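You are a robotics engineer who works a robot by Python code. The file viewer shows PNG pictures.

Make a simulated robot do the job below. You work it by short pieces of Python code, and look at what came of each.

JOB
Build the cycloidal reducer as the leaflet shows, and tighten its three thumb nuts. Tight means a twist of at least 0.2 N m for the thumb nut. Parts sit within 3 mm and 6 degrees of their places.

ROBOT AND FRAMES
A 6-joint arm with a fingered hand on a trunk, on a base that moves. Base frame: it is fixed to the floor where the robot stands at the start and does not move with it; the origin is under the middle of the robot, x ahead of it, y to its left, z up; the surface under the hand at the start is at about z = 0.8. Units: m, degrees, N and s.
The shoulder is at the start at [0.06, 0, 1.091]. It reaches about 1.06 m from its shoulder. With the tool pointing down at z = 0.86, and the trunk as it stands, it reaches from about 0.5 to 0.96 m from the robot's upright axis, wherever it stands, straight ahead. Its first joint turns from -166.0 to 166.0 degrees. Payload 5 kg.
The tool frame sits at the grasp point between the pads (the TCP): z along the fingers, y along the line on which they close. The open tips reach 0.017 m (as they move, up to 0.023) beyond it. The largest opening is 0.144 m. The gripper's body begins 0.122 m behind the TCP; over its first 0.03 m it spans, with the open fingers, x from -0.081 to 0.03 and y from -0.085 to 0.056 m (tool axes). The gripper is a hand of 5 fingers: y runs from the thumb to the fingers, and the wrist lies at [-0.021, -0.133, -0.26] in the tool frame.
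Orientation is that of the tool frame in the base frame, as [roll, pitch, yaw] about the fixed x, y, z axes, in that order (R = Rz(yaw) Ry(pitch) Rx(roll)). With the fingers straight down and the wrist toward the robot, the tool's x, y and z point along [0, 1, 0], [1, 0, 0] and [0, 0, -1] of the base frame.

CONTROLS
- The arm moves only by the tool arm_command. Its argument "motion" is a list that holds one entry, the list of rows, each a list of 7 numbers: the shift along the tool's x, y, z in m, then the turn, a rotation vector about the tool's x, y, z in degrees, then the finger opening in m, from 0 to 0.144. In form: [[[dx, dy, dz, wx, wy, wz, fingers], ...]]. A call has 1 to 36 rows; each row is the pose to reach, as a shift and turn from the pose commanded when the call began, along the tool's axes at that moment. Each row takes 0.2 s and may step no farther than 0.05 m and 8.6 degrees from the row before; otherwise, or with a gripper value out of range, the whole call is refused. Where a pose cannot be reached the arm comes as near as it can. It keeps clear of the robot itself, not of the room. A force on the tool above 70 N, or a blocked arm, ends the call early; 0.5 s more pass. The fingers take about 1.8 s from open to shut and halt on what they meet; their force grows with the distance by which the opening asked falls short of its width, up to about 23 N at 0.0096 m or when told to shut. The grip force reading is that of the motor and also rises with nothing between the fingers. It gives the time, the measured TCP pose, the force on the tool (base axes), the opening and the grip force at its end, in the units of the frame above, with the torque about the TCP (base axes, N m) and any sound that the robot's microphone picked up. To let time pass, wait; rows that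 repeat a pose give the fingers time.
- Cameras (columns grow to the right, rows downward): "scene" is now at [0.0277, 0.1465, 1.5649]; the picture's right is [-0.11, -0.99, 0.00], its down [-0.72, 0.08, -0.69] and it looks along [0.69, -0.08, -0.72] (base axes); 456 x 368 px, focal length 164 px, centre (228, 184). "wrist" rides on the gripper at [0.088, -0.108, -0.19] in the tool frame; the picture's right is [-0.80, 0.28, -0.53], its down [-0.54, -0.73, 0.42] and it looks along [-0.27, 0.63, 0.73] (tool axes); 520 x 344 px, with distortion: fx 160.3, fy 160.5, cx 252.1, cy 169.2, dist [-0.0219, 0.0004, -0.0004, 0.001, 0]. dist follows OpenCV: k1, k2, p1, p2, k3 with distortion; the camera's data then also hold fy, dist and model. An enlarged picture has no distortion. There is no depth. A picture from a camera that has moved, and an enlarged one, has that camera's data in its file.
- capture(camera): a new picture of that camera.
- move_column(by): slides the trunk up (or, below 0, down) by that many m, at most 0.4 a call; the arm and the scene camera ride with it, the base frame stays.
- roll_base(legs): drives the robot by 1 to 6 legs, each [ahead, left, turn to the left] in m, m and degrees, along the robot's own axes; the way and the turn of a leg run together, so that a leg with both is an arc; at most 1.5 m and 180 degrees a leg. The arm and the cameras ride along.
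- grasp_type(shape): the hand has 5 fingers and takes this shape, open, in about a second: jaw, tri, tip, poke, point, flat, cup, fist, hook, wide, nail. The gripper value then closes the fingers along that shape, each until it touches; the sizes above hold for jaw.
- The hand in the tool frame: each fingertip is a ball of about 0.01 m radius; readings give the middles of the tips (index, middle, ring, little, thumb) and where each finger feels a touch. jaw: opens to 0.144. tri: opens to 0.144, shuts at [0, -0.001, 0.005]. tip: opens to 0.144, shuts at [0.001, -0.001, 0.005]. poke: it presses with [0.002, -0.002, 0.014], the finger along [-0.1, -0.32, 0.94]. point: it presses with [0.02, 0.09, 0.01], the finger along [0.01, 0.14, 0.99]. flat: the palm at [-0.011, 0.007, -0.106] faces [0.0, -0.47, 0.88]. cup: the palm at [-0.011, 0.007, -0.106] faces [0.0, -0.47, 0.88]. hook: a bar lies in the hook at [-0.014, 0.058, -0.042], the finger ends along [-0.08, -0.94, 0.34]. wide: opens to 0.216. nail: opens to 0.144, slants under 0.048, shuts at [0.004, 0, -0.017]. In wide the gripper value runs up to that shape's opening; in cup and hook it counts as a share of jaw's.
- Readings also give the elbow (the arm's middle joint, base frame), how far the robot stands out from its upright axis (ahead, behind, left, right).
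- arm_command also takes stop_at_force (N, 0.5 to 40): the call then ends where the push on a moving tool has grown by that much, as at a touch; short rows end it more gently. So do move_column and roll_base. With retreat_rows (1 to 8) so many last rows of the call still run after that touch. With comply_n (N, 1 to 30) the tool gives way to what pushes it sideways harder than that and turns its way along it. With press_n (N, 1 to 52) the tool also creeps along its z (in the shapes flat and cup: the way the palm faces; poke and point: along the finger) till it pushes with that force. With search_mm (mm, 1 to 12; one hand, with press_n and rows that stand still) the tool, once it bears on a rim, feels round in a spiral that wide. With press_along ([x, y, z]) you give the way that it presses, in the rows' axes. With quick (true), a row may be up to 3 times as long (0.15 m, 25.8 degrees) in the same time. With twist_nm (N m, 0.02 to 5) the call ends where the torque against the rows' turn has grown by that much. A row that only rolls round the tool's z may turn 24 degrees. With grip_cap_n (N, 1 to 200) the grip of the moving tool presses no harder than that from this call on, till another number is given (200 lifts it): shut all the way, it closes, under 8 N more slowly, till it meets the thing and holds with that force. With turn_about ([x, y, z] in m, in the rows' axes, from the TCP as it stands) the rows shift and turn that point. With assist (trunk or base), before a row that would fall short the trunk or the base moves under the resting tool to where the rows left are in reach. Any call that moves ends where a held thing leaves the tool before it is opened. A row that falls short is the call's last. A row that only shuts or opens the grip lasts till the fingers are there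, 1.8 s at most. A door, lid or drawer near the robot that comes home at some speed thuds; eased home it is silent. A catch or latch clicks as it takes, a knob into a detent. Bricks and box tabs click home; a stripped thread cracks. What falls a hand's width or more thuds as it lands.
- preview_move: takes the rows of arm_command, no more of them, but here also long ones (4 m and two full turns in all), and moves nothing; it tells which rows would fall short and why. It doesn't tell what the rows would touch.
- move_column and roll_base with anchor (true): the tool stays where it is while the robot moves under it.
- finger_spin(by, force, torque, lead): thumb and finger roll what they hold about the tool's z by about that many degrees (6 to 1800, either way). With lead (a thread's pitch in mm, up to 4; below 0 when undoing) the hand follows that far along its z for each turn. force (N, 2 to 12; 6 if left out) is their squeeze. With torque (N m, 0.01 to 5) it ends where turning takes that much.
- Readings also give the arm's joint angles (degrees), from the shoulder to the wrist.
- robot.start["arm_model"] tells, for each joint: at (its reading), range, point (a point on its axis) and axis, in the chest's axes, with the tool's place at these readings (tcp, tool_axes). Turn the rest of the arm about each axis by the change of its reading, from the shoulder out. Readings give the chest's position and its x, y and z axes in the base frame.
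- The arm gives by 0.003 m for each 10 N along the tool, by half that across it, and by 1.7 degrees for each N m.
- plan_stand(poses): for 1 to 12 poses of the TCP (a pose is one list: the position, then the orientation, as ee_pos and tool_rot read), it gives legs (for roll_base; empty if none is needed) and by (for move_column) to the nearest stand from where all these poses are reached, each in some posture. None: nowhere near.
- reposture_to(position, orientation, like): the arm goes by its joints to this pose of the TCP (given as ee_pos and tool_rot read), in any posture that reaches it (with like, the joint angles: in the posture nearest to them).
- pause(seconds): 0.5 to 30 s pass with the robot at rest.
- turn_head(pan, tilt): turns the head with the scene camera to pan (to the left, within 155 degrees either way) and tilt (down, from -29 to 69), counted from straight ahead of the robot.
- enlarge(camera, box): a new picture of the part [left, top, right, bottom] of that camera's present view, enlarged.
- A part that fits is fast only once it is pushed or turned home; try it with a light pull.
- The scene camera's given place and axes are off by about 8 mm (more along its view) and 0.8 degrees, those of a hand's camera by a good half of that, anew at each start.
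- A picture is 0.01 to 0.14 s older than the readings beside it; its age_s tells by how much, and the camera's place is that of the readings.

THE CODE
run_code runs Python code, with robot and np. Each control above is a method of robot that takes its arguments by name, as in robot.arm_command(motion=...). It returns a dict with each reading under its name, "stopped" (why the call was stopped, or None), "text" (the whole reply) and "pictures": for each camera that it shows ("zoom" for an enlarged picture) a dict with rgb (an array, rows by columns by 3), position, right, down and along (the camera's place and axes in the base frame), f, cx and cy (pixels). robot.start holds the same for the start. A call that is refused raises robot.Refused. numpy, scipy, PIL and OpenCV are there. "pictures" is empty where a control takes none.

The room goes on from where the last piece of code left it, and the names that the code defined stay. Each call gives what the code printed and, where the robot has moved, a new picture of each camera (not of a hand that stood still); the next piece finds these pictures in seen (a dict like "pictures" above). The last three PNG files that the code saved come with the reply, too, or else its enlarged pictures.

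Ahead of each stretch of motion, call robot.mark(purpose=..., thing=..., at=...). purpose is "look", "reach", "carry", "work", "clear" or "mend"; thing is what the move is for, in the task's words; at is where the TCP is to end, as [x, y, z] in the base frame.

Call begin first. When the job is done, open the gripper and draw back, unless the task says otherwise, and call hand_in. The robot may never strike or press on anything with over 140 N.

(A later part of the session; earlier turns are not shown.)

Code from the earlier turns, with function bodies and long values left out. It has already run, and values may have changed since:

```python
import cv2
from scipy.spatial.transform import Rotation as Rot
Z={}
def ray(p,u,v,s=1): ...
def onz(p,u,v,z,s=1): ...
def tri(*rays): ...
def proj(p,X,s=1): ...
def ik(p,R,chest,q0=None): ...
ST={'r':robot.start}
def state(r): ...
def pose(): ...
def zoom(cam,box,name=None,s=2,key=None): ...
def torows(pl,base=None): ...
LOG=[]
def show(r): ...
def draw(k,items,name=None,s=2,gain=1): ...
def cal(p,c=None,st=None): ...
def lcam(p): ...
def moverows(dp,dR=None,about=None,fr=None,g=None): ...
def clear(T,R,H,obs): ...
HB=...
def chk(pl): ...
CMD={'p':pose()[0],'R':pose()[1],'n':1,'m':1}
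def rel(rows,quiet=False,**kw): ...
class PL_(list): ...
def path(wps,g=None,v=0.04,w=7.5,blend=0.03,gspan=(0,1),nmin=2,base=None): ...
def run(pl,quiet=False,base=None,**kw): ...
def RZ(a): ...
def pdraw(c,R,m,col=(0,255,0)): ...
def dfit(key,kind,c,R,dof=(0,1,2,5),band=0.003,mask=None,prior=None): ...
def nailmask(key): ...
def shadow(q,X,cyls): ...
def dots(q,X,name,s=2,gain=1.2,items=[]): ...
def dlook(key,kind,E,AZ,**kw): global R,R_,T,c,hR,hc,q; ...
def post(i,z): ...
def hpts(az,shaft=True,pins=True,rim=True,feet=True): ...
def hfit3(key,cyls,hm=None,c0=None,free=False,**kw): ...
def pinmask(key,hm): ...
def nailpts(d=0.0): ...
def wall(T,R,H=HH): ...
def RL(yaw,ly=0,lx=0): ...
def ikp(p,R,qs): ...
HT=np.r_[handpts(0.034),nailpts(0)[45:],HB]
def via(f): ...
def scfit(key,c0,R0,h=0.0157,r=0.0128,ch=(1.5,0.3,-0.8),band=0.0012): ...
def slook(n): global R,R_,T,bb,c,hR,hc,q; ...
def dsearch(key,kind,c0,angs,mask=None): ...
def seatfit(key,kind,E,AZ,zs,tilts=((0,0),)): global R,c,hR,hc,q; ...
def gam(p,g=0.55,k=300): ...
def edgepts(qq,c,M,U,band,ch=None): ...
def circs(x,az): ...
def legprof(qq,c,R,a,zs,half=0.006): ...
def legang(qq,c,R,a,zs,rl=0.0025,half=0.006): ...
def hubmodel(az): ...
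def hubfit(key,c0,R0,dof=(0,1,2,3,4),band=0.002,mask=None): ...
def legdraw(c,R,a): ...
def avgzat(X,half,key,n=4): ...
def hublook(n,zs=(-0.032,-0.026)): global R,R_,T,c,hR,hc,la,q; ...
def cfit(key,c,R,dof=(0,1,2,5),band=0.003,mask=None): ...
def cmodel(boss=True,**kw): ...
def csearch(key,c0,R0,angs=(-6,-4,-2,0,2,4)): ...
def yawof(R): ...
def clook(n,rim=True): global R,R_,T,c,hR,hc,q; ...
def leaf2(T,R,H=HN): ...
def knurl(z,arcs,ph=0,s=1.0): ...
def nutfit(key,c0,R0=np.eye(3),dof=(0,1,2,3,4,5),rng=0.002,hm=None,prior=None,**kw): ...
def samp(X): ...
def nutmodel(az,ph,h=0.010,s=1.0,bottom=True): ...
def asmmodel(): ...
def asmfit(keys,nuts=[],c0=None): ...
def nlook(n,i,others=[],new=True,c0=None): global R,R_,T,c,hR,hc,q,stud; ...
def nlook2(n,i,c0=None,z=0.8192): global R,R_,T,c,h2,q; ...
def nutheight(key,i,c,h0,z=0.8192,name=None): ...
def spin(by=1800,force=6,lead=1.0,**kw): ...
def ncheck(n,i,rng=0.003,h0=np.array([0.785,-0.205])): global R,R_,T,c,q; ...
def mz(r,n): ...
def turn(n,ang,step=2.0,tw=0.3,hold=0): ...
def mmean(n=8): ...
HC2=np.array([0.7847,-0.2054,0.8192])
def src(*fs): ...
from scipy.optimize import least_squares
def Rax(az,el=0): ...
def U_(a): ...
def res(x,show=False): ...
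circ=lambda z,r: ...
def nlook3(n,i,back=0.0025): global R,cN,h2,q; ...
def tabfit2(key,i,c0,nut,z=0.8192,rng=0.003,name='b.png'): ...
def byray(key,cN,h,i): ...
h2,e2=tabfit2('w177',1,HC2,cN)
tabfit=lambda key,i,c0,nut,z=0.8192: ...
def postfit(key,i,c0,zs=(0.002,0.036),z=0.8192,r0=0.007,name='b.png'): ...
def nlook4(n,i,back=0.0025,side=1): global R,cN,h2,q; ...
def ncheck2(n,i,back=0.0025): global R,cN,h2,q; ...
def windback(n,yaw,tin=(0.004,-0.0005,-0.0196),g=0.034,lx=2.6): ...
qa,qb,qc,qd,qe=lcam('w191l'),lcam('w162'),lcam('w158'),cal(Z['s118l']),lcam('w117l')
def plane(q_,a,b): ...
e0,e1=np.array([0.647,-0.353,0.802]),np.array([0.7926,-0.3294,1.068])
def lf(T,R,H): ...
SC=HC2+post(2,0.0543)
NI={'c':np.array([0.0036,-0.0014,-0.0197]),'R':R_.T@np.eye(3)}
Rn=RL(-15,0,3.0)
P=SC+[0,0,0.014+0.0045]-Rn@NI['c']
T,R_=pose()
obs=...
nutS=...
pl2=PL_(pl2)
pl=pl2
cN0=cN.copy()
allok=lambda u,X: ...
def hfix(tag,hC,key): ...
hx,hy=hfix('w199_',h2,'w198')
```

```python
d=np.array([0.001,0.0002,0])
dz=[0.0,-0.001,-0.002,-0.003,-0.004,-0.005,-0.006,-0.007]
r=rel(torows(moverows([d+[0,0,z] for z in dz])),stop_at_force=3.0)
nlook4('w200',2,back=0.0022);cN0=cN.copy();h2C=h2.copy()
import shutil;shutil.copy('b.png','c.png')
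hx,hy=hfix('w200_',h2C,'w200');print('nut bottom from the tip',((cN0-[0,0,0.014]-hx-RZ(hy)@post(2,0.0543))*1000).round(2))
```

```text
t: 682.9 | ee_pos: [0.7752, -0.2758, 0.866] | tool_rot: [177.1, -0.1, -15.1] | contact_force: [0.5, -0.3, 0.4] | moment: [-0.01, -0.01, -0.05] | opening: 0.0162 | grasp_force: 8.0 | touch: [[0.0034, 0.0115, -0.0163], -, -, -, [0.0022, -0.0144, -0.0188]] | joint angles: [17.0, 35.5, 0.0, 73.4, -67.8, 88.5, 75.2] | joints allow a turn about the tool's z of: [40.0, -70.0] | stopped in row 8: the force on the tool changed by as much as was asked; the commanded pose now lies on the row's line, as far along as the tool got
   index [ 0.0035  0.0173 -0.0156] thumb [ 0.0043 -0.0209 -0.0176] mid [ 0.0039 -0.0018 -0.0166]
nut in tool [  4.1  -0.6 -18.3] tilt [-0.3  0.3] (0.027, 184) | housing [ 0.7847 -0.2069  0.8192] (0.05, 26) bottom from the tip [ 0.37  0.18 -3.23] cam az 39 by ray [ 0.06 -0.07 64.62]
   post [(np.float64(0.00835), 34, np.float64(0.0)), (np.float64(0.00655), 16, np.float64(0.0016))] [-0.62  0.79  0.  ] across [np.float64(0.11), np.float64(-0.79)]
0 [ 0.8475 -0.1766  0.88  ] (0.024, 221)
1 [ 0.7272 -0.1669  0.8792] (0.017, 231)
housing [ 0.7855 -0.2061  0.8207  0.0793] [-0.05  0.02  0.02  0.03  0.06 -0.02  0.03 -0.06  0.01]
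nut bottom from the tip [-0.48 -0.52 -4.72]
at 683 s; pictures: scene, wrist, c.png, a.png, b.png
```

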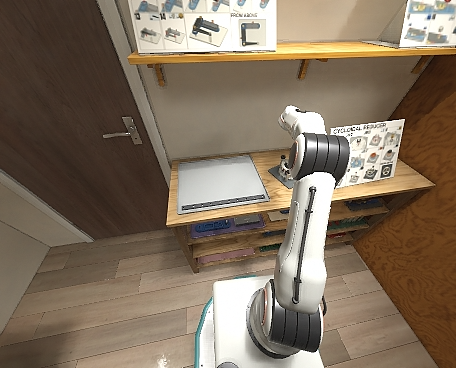

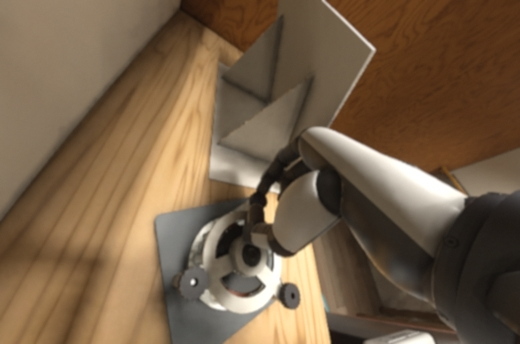

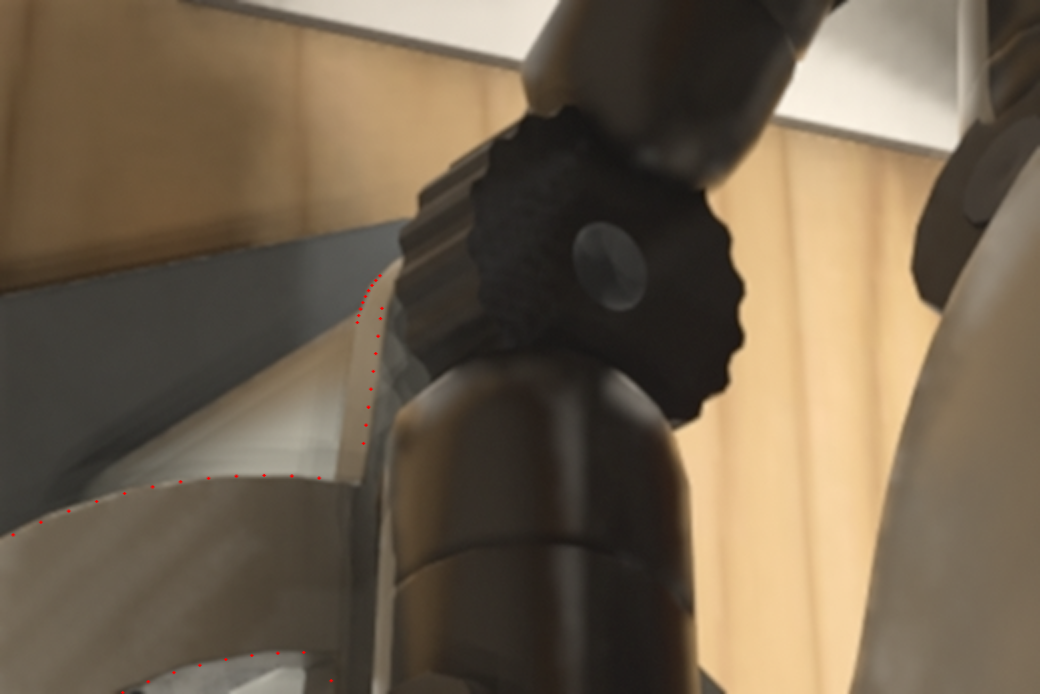

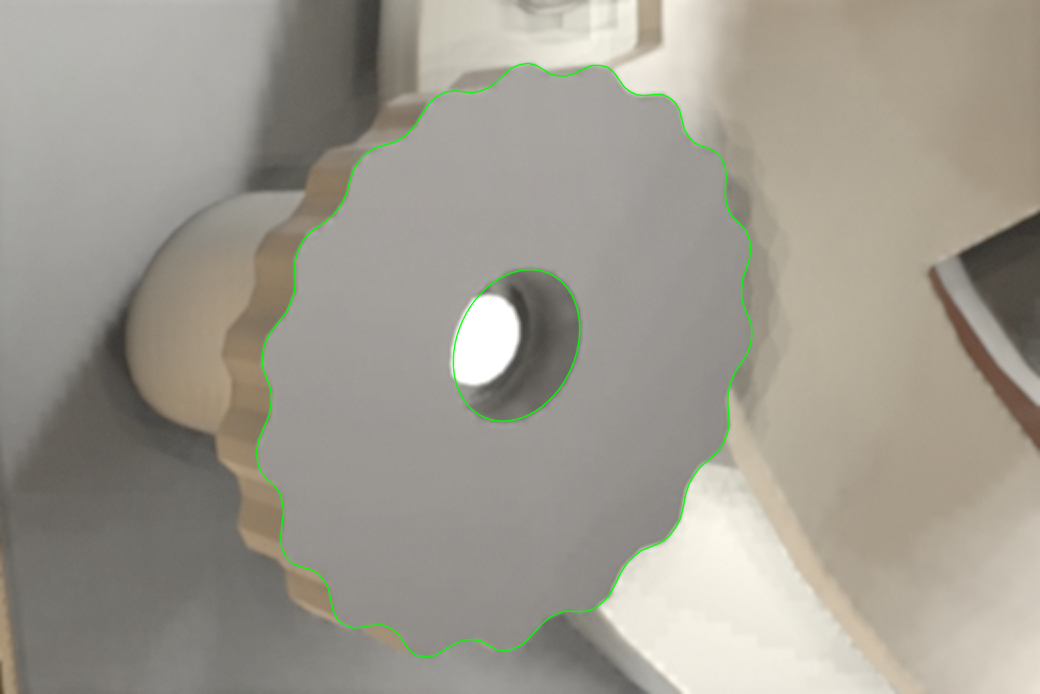

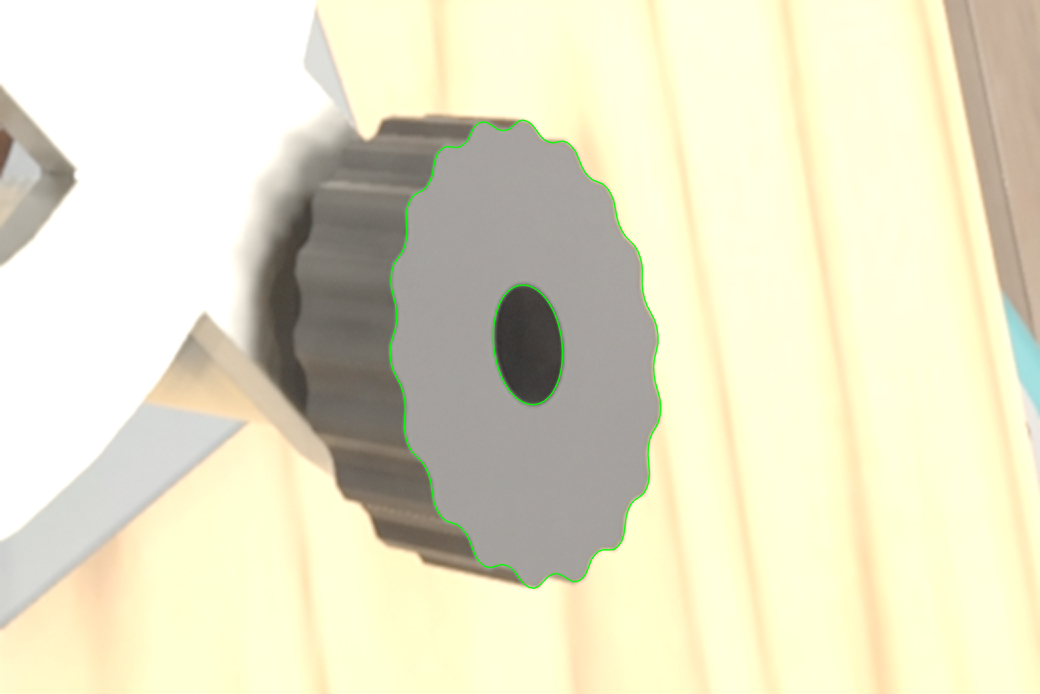

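```python
ql=lcam('w198l');Tl,Rl=Z['w198l']['tcp'],Z['w198l']['R']
sil=np.array([(425,690),(445,645),(500,603),(560,557),(580,530),(620,517),(665,511),(720,516),(780,535),(860,575),(950,620),(1040,662),(3000,1600),(3000,5000),(425,5000)],np.float32)
G=np.array([(x,y,z) for x in np.arange(-0.081,0.0341,0.003) for y in np.arange(0.0,0.0561,0.004) for z in np.arange(-0.184,-0.09,0.003) if (x<=0.03 or z>-0.122) and y<=0.056-max(0,-0.135-z)*0.8])
uv=proj(ql,Tl+G@Rl.T,2);k=np.array([cv2.pointPolygonTest(sil,(float(u),float(v)),False)>=0 for u,v in uv]);HK=np.c_[G[k],np.zeros(k.sum())];print(k.mean())
# leaflet edge check from this close view
n_,d_=plane(ql,(966,95),(718,512));print('edge off by mm',[round((n_@(e0+(e1-e0)*a)-d_)*1000,1) for a in(0.6,0.8,1.0)],'corner',tri(ray(ql,966,93,2),ray(qd,472,118,2),ray(qe,697,195,2)))
for yaw in (-15,-25,-30,-35,-40,-45,-50,-55):
    Rn=RL(yaw,0,3.0);print(yaw,[(lf(HC2+post(2,top)-Rn@np.array([0.004,-0.001,-0.02]),Rn,HK)) for top in(0.060,0.0647,0.072)])
```

```text
0.7852376412910255
edge off by mm [np.float64(-1.0), np.float64(-2.4), np.float64(-3.9)] corner (array([ 0.7946, -0.332 ,  1.0651]), [0.0005015522309907254, 0.0009001933948775137, 0.0004004098801457321])
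-15 [15, 14, 13]
-25 [16, 15, 13]
-30 [17, 16, 14]
-35 [17, 16, 14]
-40 [17, 16, 14]
-45 [18, 17, 15]
-50 [19, 17, 16]
-55 [20, 20, 19]
at 683 s; pictures: none, as the robot has not moved
```

```python
T,R_=pose();ax=T+R_@np.array([0.0041,-0.0013,-0.019])
robot.mark(purpose='work',thing='thumb nut',at=[float(x) for x in T])
fr=np.r_[0,0.05,np.linspace(0.18,0.88,6),0.97,1]
r=rel(torows(moverows([np.zeros(3)]*len(fr),RZ(-35),ax,list(fr))),press_n=3)
nlook4('w202',2,back=0.0025)
```

```text
t: 685.1 | ee_pos: [0.7738, -0.2712, 0.865] | tool_rot: [177.0, -0.2, -49.9] | contact_force: [1.3, -0.9, 3.3] | moment: [0.03, -0.02, -0.01] | opening: 0.0166 | grasp_force: 8.3 | touch: [[0.0035, 0.0116, -0.0152], -, -, -, [0.0028, -0.0139, -0.0184]] | joint angles: [17.7, 55.1, 0.0, 40.6, -83.4, 133.1, 70.4] | joints allow a turn about the tool's z of: [0.0, -110.0]
   index [ 0.0035  0.0173 -0.0156] thumb [ 0.0021 -0.0209 -0.0173] mid [ 0.0028 -0.0018 -0.0164]
nut in tool [  4.3  -0.8 -19.6] tilt [-0.1  0.4] (0.027, 179) | housing [ 0.7824 -0.204   0.8192] (0.029, 23) bottom from the tip [ 1.19 -0.59 -2.95] cam az 4 by ray [ 0.05 -0.67 64.06]
   post [(np.float64(0.0062), 34, np.float64(0.0)), (np.float64(0.0078), 23, np.float64(0.0))] [-0.07  1.    0.  ] across [np.float64(0.11), np.float64(0.11)]
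at 685 s; pictures: scene, wrist, b.png, a.png
```

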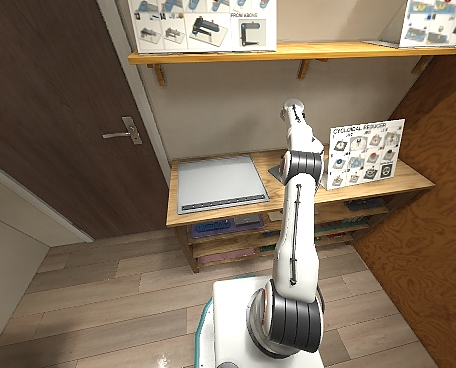

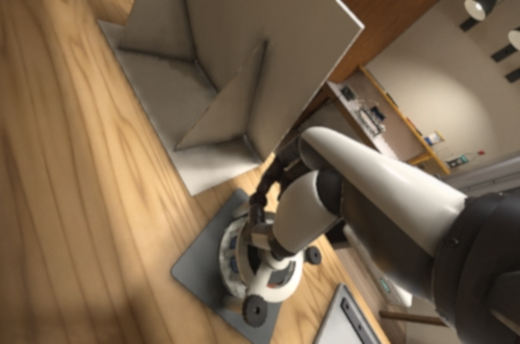

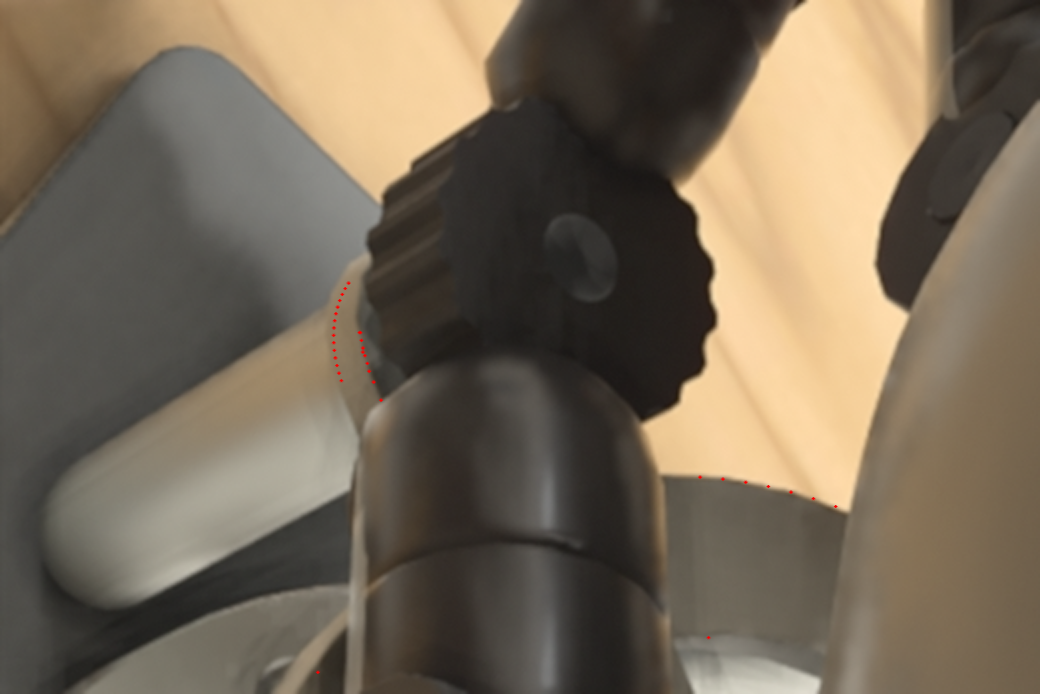

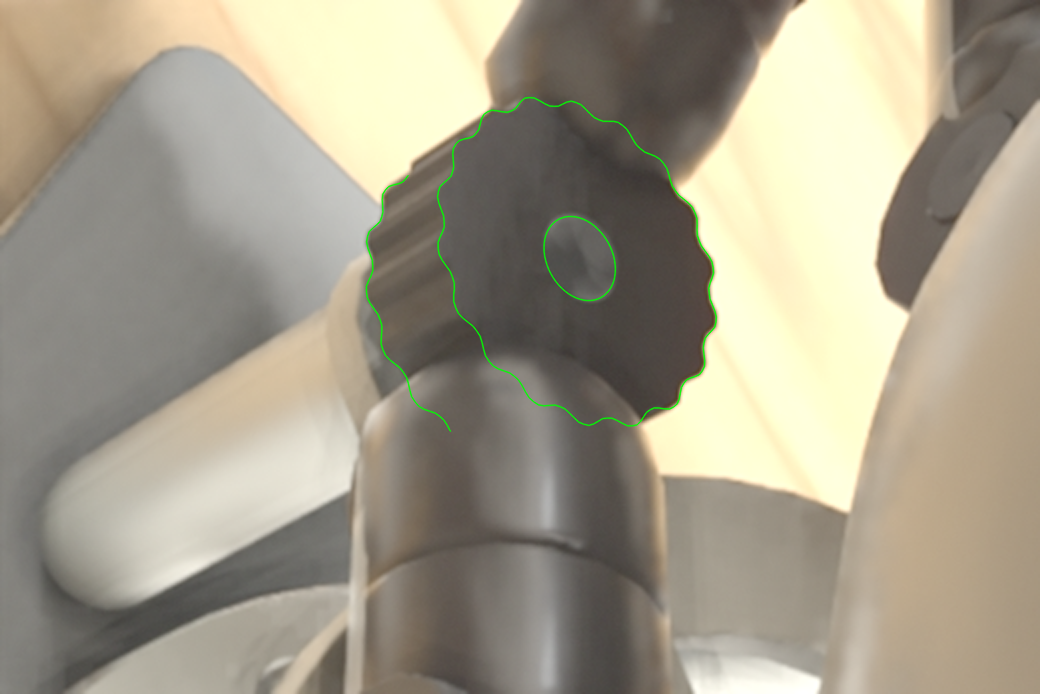

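```python
r=spin(by=480,force=6,lead=1.0,torque=0.06)
NC=np.array([0.0033,0.0002,-0.019]);ncheck2('w203',2)
```

```text
t: 713.4 | ee_pos: [0.774, -0.2698, 0.8597] | tool_rot: [176.9, 0.1, -50.1] | contact_force: [-0.5, 0.1, 0.4] | moment: [0.02, 0.03, -0.02] | opening: 0.0222 | grasp_force: 0.1 | joint angles: [17.7, 55.4, 0.0, 40.5, -83.2, 133.1, 70.4] | fingers rolled: 479.0 | strokes: 14
   index [ 0.0108  0.0212 -0.0154] thumb [-0.0045 -0.0234 -0.0177] mid [ 0.0032 -0.0011 -0.0166]
nut in tool [  4.8  -0.4 -21.6] tilt [0.  0.2] knurl 18.3 (0.018, 241) | housing [ 0.7838 -0.2032  0.8192] (0.024, 19) by ray [ 0.04 -0.65 61.92]
at 713 s; pictures: scene, wrist, a.png
```

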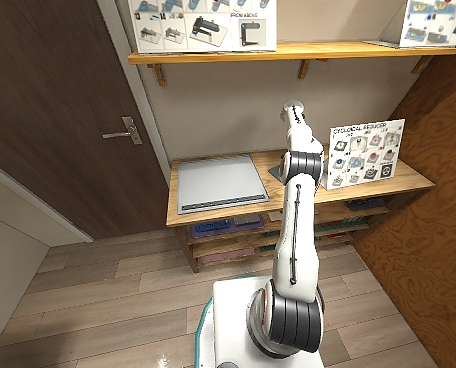

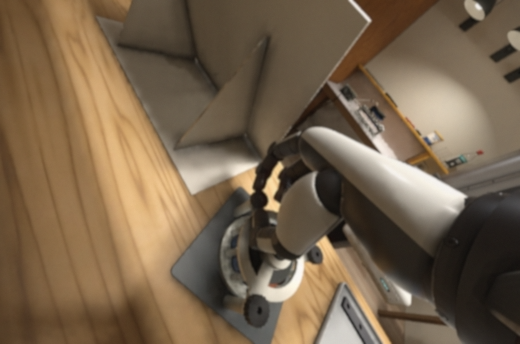

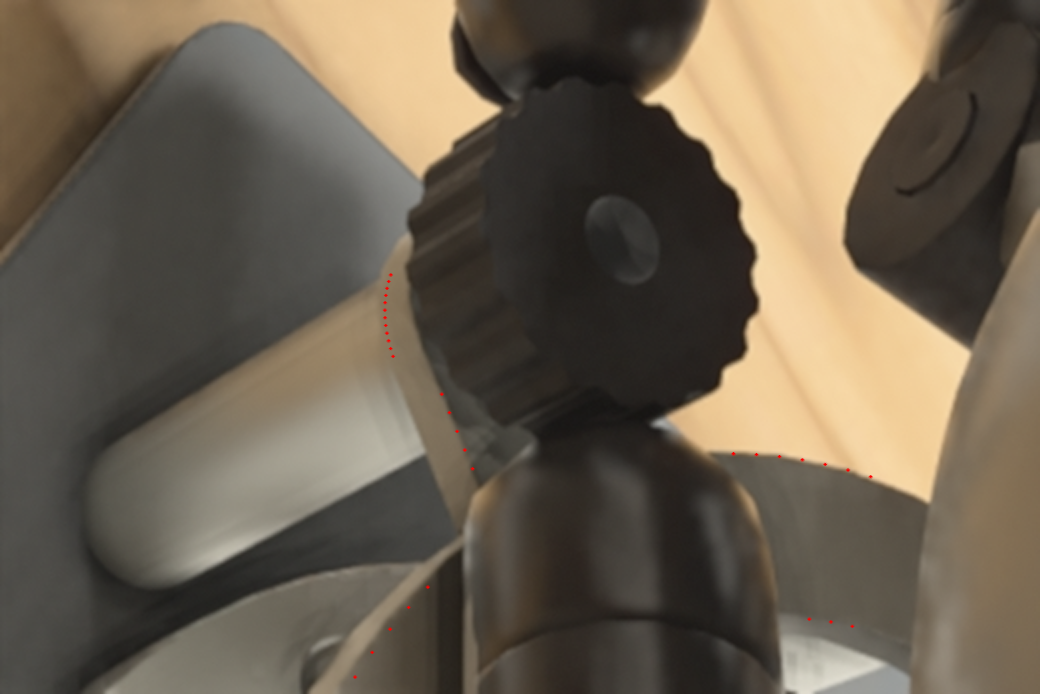

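```python
r=spin(by=640,force=6,lead=0.1,torque=0.06)
NC=np.array([0.0036,0.0005,-0.018]);ncheck2('w204',2)
```

```text
t: 747.5 | ee_pos: [0.774, -0.2699, 0.8599] | tool_rot: [176.9, 0.1, -50.1] | contact_force: [0.0, -0.9, 0.5] | mean force: [0.13, 1.1, 0.79] | moment: [0.0, -0.02, 0.03] | opening: 0.0286 | grasp_force: 0.0 | joint angles: [17.7, 55.4, 0.0, 40.6, -83.2, 133.1, 70.4] | fingers rolled: 609.0 | strokes: 16 | stopped: the twist at the wrist rose to the torque asked for
   index [ 0.0035  0.0235 -0.0164] thumb [ 0.0035 -0.027  -0.0183] mid [ 0.0035 -0.0017 -0.0174]
nut in tool [  4.7  -0.6 -19. ] tilt [0.1 0.2] knurl 5.1 (0.019, 239) | housing [ 0.7845 -0.2034  0.8192] (0.027, 23) by ray [ 0.02 -0.35 60.31]
at 748 s; pictures: scene, wrist, a.png
```

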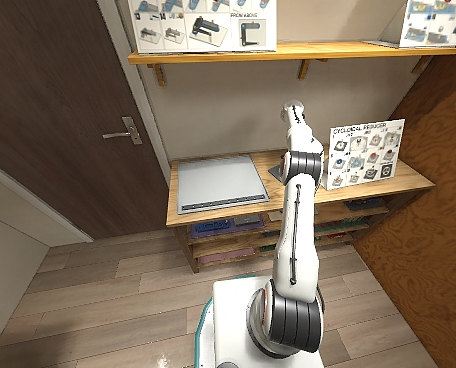

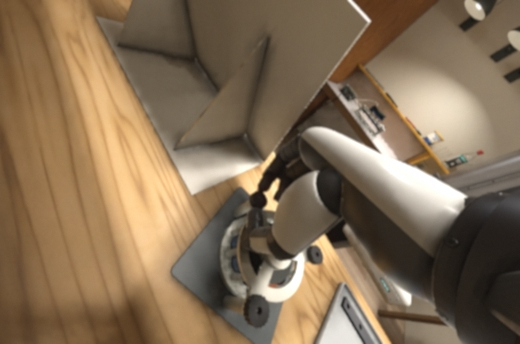

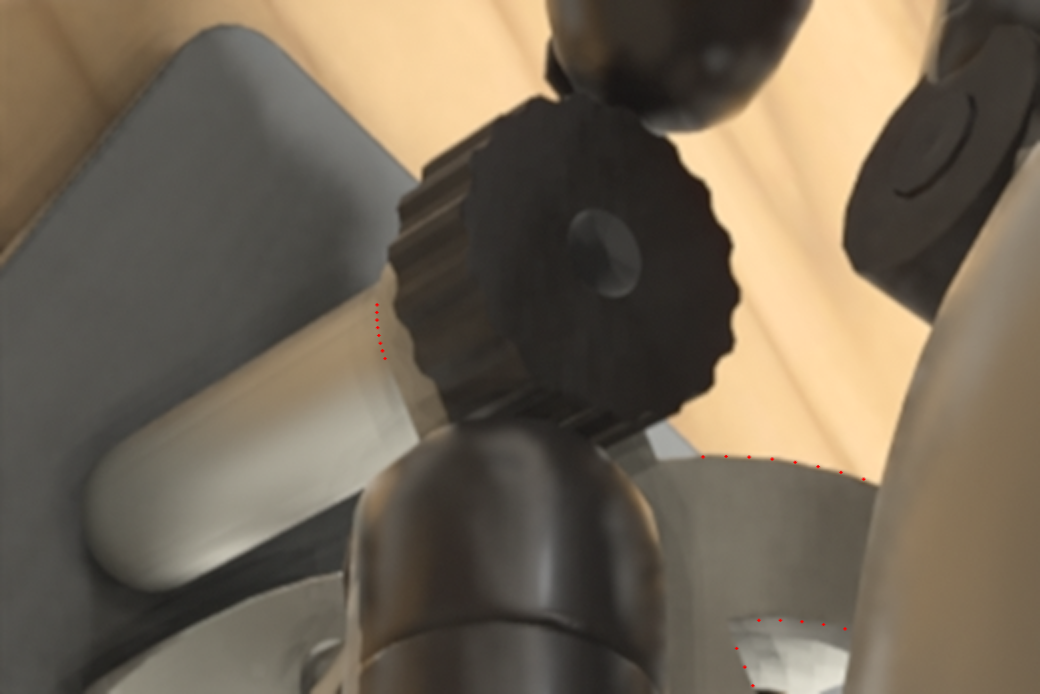

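```python
NCc=cN.copy();hC=NCc-post(2,0.060);print(hC)
ob2=[(hC,0.022,hC[2]+0.056),(hC,0.014,hC[2]+0.0585)]
for yaw in(-10,-15,-20,-25,-30):
    Rn=RL(yaw,0,2.8);P=NCc-Rn@np.array([0.004,-0.001,-0.0194]);print(yaw,[round(clear(P,Rn,nailpts(d_),ob2)*1000,1) for d_ in(-0.0014,-0.006)],lf(P,Rn,HK),lf(P,Rn,nailpts(0)))
```

```text
[ 0.7839 -0.2038  0.8189]
-10 [np.float64(-2.0), np.float64(-1.3)] 15 23
-15 [np.float64(-1.7), np.float64(-0.6)] 16 24
-20 [np.float64(-0.8), np.float64(0.9)] 17 26
-25 [np.float64(0.7), np.float64(1.4)] 17 26
-30 [np.float64(2.4), np.float64(3.1)] 18 23
at 748 s; pictures: none, as the robot has not moved
```

```python
pl=windback(NCc,-25,tin=(0.0039,-0.0012,-0.0194),g=0.032,lx=2.2)
robot.mark(purpose='work',thing='thumb nut',at=[float(x) for x in pl[-1][0]])
r=rel(torows(pl+[(pl[-1][0],pl[-1][1],0.0)]),grip_cap_n=23)
NC=np.array([0.003,0.0,-0.0178]);ncheck2('w206',2);print('Mz',mz(r,cN))
```

```text
t: 750.0 | ee_pos: [0.7778, -0.2715, 0.864] | tool_rot: [178.6, -0.3, -25.0] | contact_force: [1.3, 3.3, 9.1] | moment: [0.44, -0.16, -0.04] | opening: 0.0207 | grasp_force: 0.2 | touch: [[0.0036, 0.0125, -0.0154], -, -, -, [0.0031, -0.0119, -0.016]] | joint angles: [17.2, 39.9, 0.0, 66.0, -68.5, 98.5, 76.0] | joints allow a turn about the tool's z of: [30.0, -80.0]
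   index [ 0.0041  0.022  -0.0149] thumb [ 0.0033 -0.0224 -0.0162] mid [ 0.0037 -0.0002 -0.0155]
nut in tool [  3.6   0.9 -16. ] tilt [-0.3  0.3] knurl 5.3 (0.021, 207) | housing [ 0.7863 -0.2046  0.8192] (0.023, 20) by ray [ 0.06 -0.11 60.88]
Mz -0.052
at 750 s; pictures: scene, wrist, a.png
```

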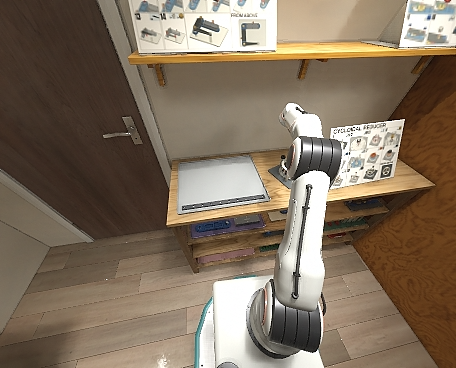

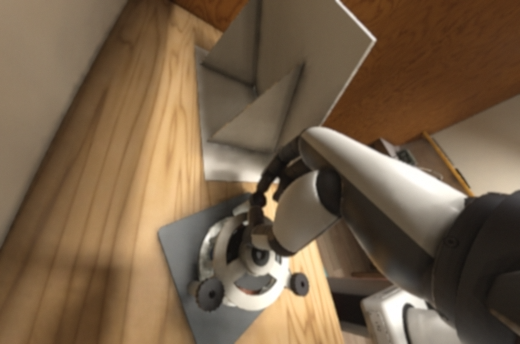

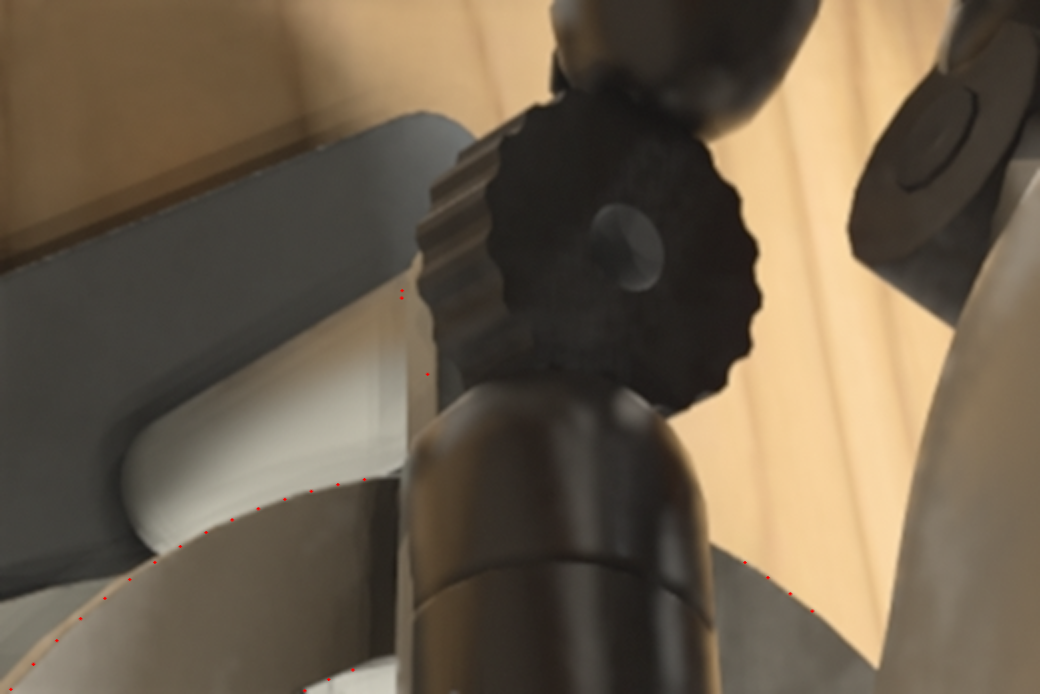

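```python
Pc,Rc=pl[-1][0],pl[-1][1];tin=np.array([0.0039,-0.0012,-0.0194])
def at(yaw,up,g,lx=2.2): Rn=RL(yaw,0,lx);return (NCc-Rn@tin+[0,0,up],Rn,g)
pl=[at(-25,0.0038,0.028),at(-31,0.0038,0.031),at(-36,0.002,0.031),at(-36,0.0,0.031),at(-36,0.0,0.031)]
robot.mark(purpose='mend',thing='thumb nut',at=[float(x) for x in pl[-1][0]])
r=rel(torows(pl,base=(Pc,Rc)))
ncheck2('w207',2)
```

```text
t: 751.1 | ee_pos: [0.7751, -0.2724, 0.8606] | tool_rot: [177.9, -0.4, -36.1] | contact_force: [0.4, -0.4, 1.8] | moment: [0.08, -0.02, -0.05] | opening: 0.0321 | grasp_force: 0.2 | joint angles: [17.2, 45.6, 0.0, 57.3, -72.9, 111.3, 76.8] | joints allow a turn about the tool's z of: [20.0, -90.0]
   index [ 0.0033  0.0262 -0.0159] thumb [ 0.0035 -0.0271 -0.0184] mid [ 0.0034 -0.0004 -0.0171]
nut in tool [  4.4  -1.5 -19.5] tilt [-0.2 -0. ] knurl 6.7 (0.018, 265) | housing [ 0.7858 -0.2046  0.8192] (0.015, 21) by ray [-0.06  0.18 61.16]
at 751 s; pictures: scene, wrist, a.png
```

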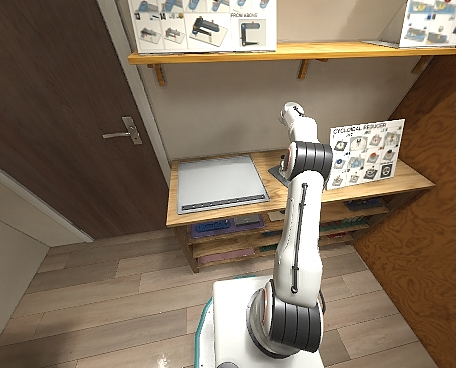

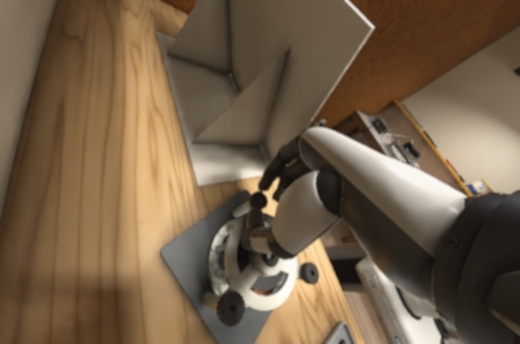

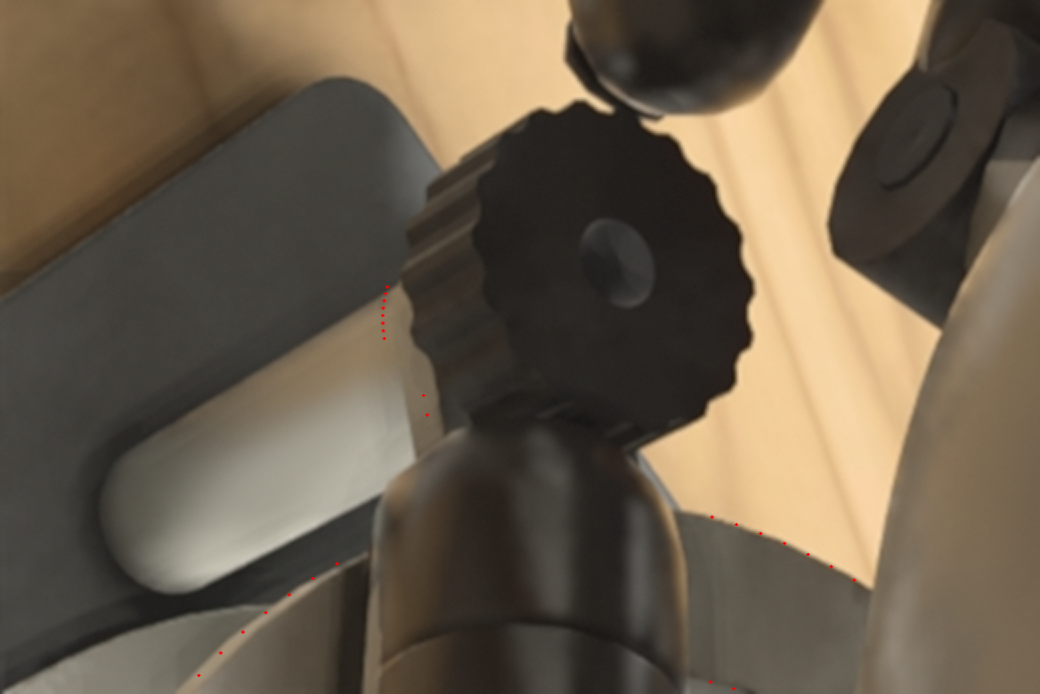

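```python
T,R_=pose();NCc=cN.copy();robot.mark(purpose='work',thing='thumb nut',at=[float(x) for x in T])
p1=moverows([R_@np.array([0.0003,0,0])],RZ(-2),NCc,g=0.03)
r=rel(torows(p1+[(p1[0][0],p1[0][1],0.0)]),grip_cap_n=23)
if r['grasp_force']<17: r=rel([[0,0,0,0,0,0,0.0]]*2,grip_cap_n=23)
ncheck2('w208',2);print('Mz',mz(r,cN))
```

```text
t: 753.3 | ee_pos: [0.775, -0.2728, 0.8602] | tool_rot: [178.0, -0.3, -37.8] | contact_force: [-1.3, 0.4, -0.3] | moment: [0.05, -0.1, -0.01] | opening: 0.0195 | grasp_force: 23.3 | touch: [[0.005, 0.0113, -0.0158], -, -, -, [0.0033, -0.0153, -0.019]] | joint angles: [17.3, 46.6, 0.0, 55.6, -73.5, 113.4, 76.6] | joints allow a turn about the tool's z of: [20.0, -90.0]
   index [ 0.0055  0.0181 -0.0158] thumb [ 0.0026 -0.0227 -0.0192] mid [ 0.004  -0.0023 -0.0175]
nut in tool [  4.8  -1.2 -20.7] tilt [-0.3  0.3] knurl 5.0 (0.018, 195) | housing [ 0.7844 -0.2054  0.8192] (0.009, 17) by ray [ 0.11 -0.4  60.6 ]
Mz -0.01
at 753 s; pictures: scene, wrist, a.png
```

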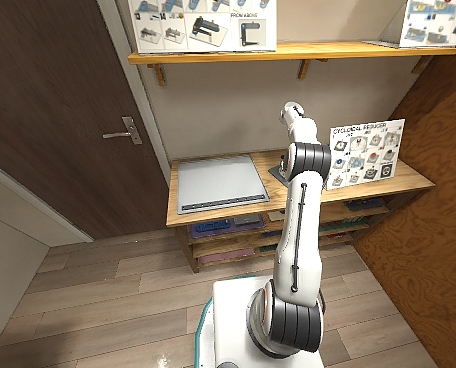

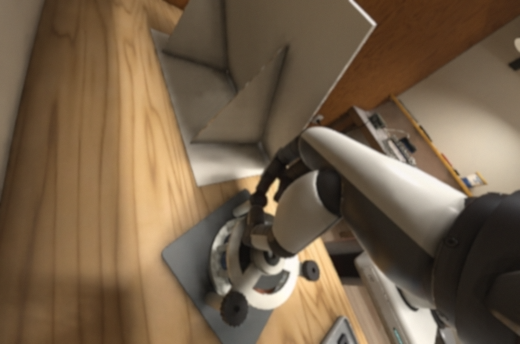

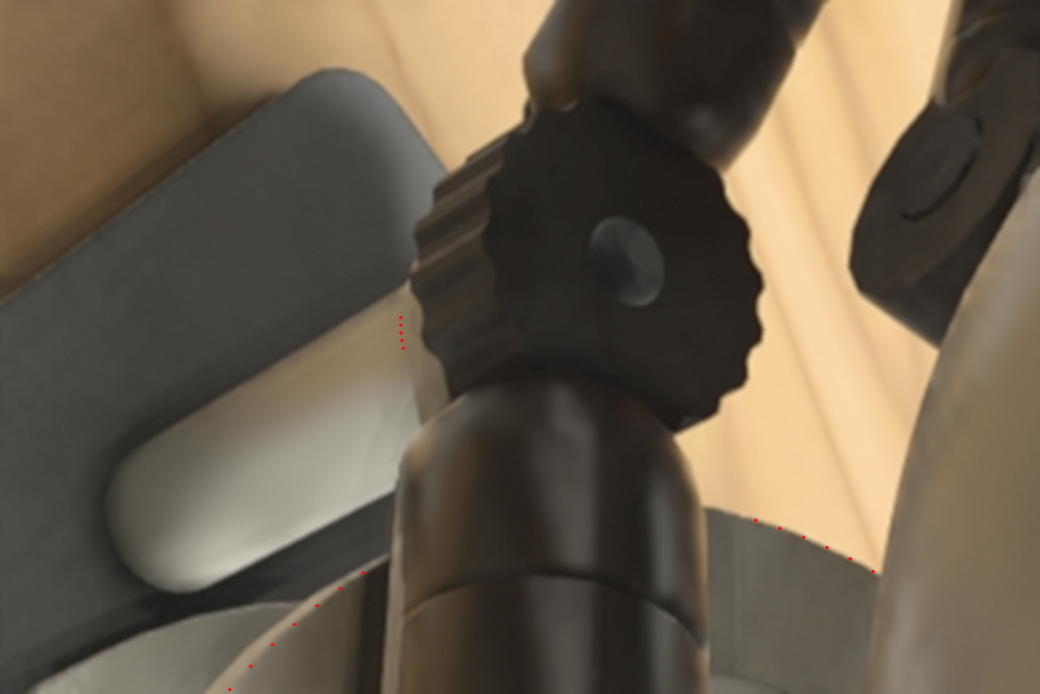

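```python
T,R_=pose();NCt=T+R_@np.array([0.0042,-0.0015,-0.0202])
pv=robot.preview_move(motion=[torows(moverows([np.zeros(3)]*13,RZ(-26),NCt,list(np.arange(1,14)/13)))]);print(pv['text'])
```

```text
every row is in reach
fingertips at the last pose, as now bent (base frame): [[0.762, -0.283, 0.876], [0.778, -0.256, 0.932], [0.773, -0.233, 0.942], [0.766, -0.218, 0.951], [0.798, -0.263, 0.878]]
at 753 s; pictures: scene, wrist
```

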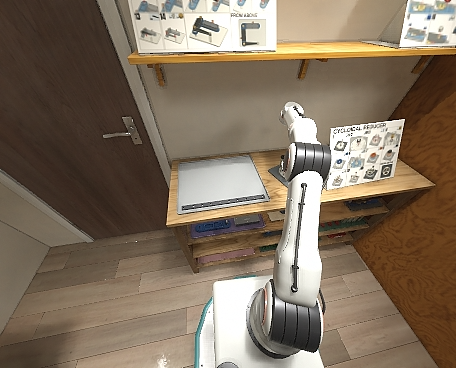

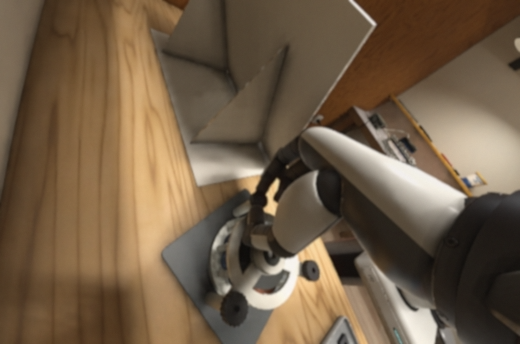

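```python
r=turn(NCt,21,step=1.75,tw=0.42,hold=2)
ncheck2('w210',2)
```

```text
t: 756.4 | ee_pos: [0.7762, -0.2724, 0.8612] | tool_rot: [178.0, -0.1, -58.9] | contact_force: [-3.2, -1.3, 0.3] | mean force: [-3.37, -1.8, 0.13] | moment: [-0.02, -0.02, 0.2] | opening: 0.0167 | grasp_force: 23.1 | touch: [[0.003, 0.011, -0.0145], -, -, -, [0.0017, -0.0143, -0.0175]] | joint angles: [18.8, 63.3, 0.0, 26.2, -95.0, 151.6, 59.9] | joints allow a turn about the tool's z of: [0.0, -110.0]
   index [ 0.0041  0.0165 -0.0153] thumb [ 0.0001 -0.0223 -0.0189] mid [ 0.0021 -0.0029 -0.0171]
turned 21.1 Mz 0.208 stopped: None
nut in tool [  3.1  -1.2 -20.3] tilt [-0.1  0.1] knurl 2.8 (0.019, 187) | housing [ 0.7833 -0.2046  0.8192] (0.037, 20) by ray [-0.06 -0.57 60.22]
at 756 s; pictures: scene, wrist, a.png
```

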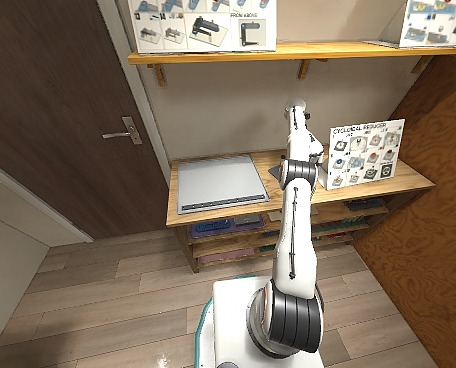

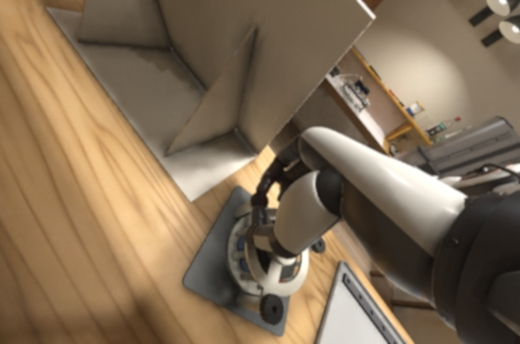

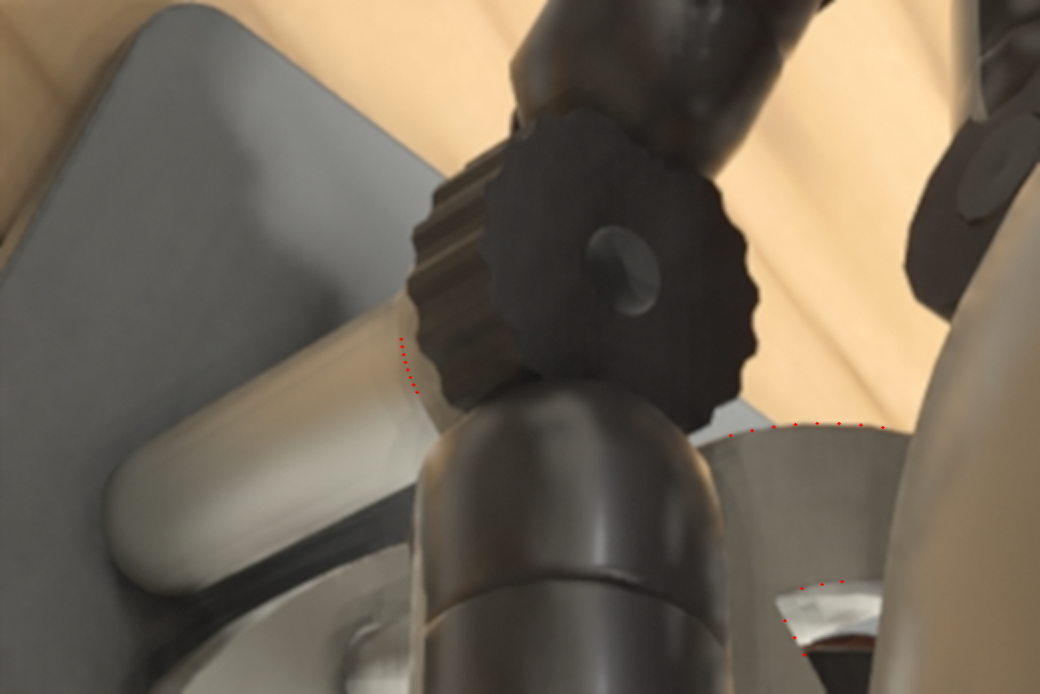

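```python
T,R_=pose();NCt=T+R_@np.array([0.0031,-0.0015,-0.0200]);q0=np.array(ST['r']['joint angles'],float);ch=np.array(ST['r']['chest position']);print(ch)
for dl in(0,1.5,3,4.5):
    for ang in(0,4,8,12):
        Rn=RZ(-ang)@R_@Rot.from_euler('x',dl,degrees=True).as_matrix();P=NCt-Rn@np.array([0.0031,-0.0015,-0.0200]);qq,e=ikp(P,Rn,q0);print(dl,ang,Rot.from_matrix(Rn).as_euler('xyz',degrees=True).round(1),qq.round(0),round(e,1),lf(P,Rn,HK),lf(P,Rn,nailpts(-0.005)))
```

```text
[0.1227 0.0589 0.9502]
0 0 [178.   -0.1 -58.9] [ 19.  64.   0.  26. -96. 152.  59.] 0.0 21 26
0 4 [178.   -0.1 -62.9] [  19.   67.    0.   19. -106.  164.   50.] 1.7 23 28
0 8 [178.   -0.1 -66.9] [  19.   66.    0.   20. -104.  164.   54.] 5.1 26 31
0 12 [178.   -0.1 -70.9] [  20.   66.    0.   21. -102.  164.   58.] 8.4 28 34
1.5 0 [179.5  -0.1 -58.9] [ 19.  61.   0.  29. -90. 147.  64.] 0.0 20 26
1.5 4 [179.5  -0.1 -62.9] [  19.   67.    0.   19. -104.  164.   50.] 0.2 22 28
1.5 8 [179.5  -0.1 -66.9] [  20.   66.    0.   20. -103.  164.   54.] 3.5 25 30
1.5 12 [179.5  -0.1 -70.9] [  20.   66.    0.   21. -101.  164.   58.] 6.6 27 33
3 0 [-179.    -0.1  -58.9] [ 19.  60.   0.  32. -85. 143.  68.] 0.0 19 25
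3 4 [-179.    -0.1  -62.9] [ 20.  64.   0.  24. -94. 155.  60.] 0.0 22 27
3 8 [-179.    -0.1  -66.9] [  20.   66.    0.   19. -102.  164.   54.] 1.9 24 30
3 12 [-179.    -0.1  -70.9] [  20.   66.    0.   20. -100.  164.   58.] 4.9 26 32
4.5 0 [-177.5   -0.1  -58.9] [ 20.  58.   0.  35. -81. 139.  72.] 0.0 17 24
4.5 4 [-177.5   -0.1  -62.9] [ 20.  61.   0.  28. -87. 148.  67.] 0.0 21 26
4.5 8 [-177.5   -0.1  -66.9] [  21.   67.    0.   19. -101.  164.   54.] 0.3 23 29
4.5 12 [-177.5   -0.1  -70.9] [ 21.  66.   0.  20. -99. 164.  58.] 3.1 25 32
at 756 s; pictures: none, as the robot has not moved
```

```python
for dx,dz in((0,0.05),(0,0.1),(0,0.14),(0,0.18),(0.03,0),(0.05,0),(0.07,0),(0.03,0.1)):
    o=[]
    for ang in(0,8,12,16,20,30):
        Rn=RZ(-ang)@R_;P=NCt-Rn@np.array([0.0031,-0.0015,-0.0200]);qq,e=ik(P,Rn,ch+[dx,0,dz],q0);o.append((ang,int(qq[3]),int(qq[5]),round(float(e),1)))
    print(dx,dz,o)
Rn=RZ(-15)@R_;P=NCt-Rn@np.array([0.0031,-0.0015,-0.0200])
print(robot.plan_stand(poses=[[*map(float,T),*map(float,ST['r']['tool_rot'])],[*map(float,P),*map(float,Rot.from_matrix(Rn).as_euler('xyz',degrees=True))]])['text'])
qs=cal(dict(robot.capture(camera='scene')['pictures']['scene'],cam='scene'));print('table front',onz(qs,168,225,0.8),onz(qs,290,205,0.8),onz(qs,433,186,0.8))
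```

```text
0 0.05 [(0, 34, 137, 0.0), (8, 16, 163, 0.8), (12, 17, 163, 3.9), (16, 18, 163, 7.0), (20, 18, 163, 9.9), (30, 19, 163, 16.4)]
0 0.1 [(0, 38, 129, 0.0), (8, 24, 146, 0.0), (12, 12, 163, 1.2), (16, 13, 163, 4.1), (20, 13, 163, 6.8), (30, 14, 163, 13.1)]
0 0.14 [(0, 40, 123, 0.0), (8, 27, 138, 0.0), (12, 11, 156, 0.2), (16, 11, 157, 3.1), (20, 11, 158, 5.8), (30, 11, 160, 11.8)]
0 0.18 [(0, 40, 119, 0.0), (8, 27, 133, 0.0), (12, 11, 149, 0.1), (16, 11, 150, 2.9), (20, 11, 151, 5.6), (30, 11, 152, 11.5)]
0.03 0 [(0, 45, 135, 0.0), (8, 36, 150, 0.0), (12, 29, 162, 0.0), (16, 29, 163, 3.0), (20, 30, 163, 6.1), (30, 30, 163, 12.9)]
0.05 0 [(0, 54, 129, 0.0), (8, 46, 140, 0.0), (12, 42, 147, 0.0), (16, 38, 155, 0.0), (20, 34, 163, 0.9), (30, 35, 163, 7.8)]
0.07 0 [(0, 61, 125, 0.0), (8, 54, 134, 0.0), (12, 51, 139, 0.0), (16, 48, 145, 0.0), (20, 44, 151, 0.0), (30, 39, 163, 2.9)]
0.03 0.1 [(0, 53, 119, 0.0), (8, 45, 129, 0.0), (12, 41, 135, 0.0), (16, 36, 141, 0.0), (20, 30, 149, 0.0), (30, 23, 163, 3.5)]
legs: [[0.15, -0.45, 0.0]]
by: 0.1
table front [0.5332 0.4246 0.8   ] [ 0.5795 -0.1341  0.8   ] [ 0.6184 -0.9273  0.8   ]
at 756 s; pictures: scene, wrist
```

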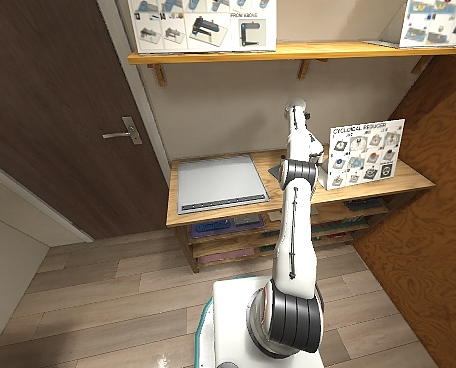

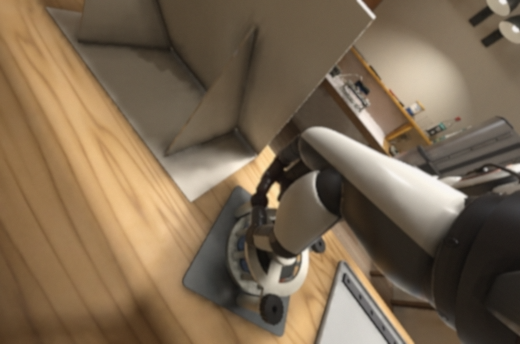

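```python
robot.mark(purpose='work',thing='thumb nut',at=[float(x) for x in T])
r=state(robot.move_column(by=0.12,anchor=True));LOG.append(r['text']);show(r);CMD['p'],CMD['R']=pose();print(r['chest position'],'Mz',mz(r,NCt))
ncheck2('w213',2)
```

```text
t: 758.8 | ee_pos: [0.7757, -0.2721, 0.8607] | tool_rot: [178.0, -0.1, -58.8] | contact_force: [-0.9, -0.3, 1.1] | moment: [-0.07, 0.0, 0.12] | opening: 0.0173 | grasp_force: 23.3 | touch: [[0.0037, 0.0106, -0.0153], -, -, -, [0.002, -0.0138, -0.0201]] | joint angles: [18.8, 64.9, 0.0, 40.3, -73.6, 125.4, 87.2]
   index [ 0.0041  0.0165 -0.0153] thumb [ 0.0007 -0.0221 -0.019 ] mid [ 0.0024 -0.0028 -0.0171]
[0.1221, 0.0601, 1.0715] Mz 0.123
nut in tool [  3.6  -1.2 -20.8] tilt [-0.   0.1] knurl 1.6 (0.017, 182) | housing [ 0.7831 -0.2046  0.8192] (0.025, 19) by ray [-0.07 -0.67 60.18]
at 759 s; pictures: scene, wrist, a.png
```

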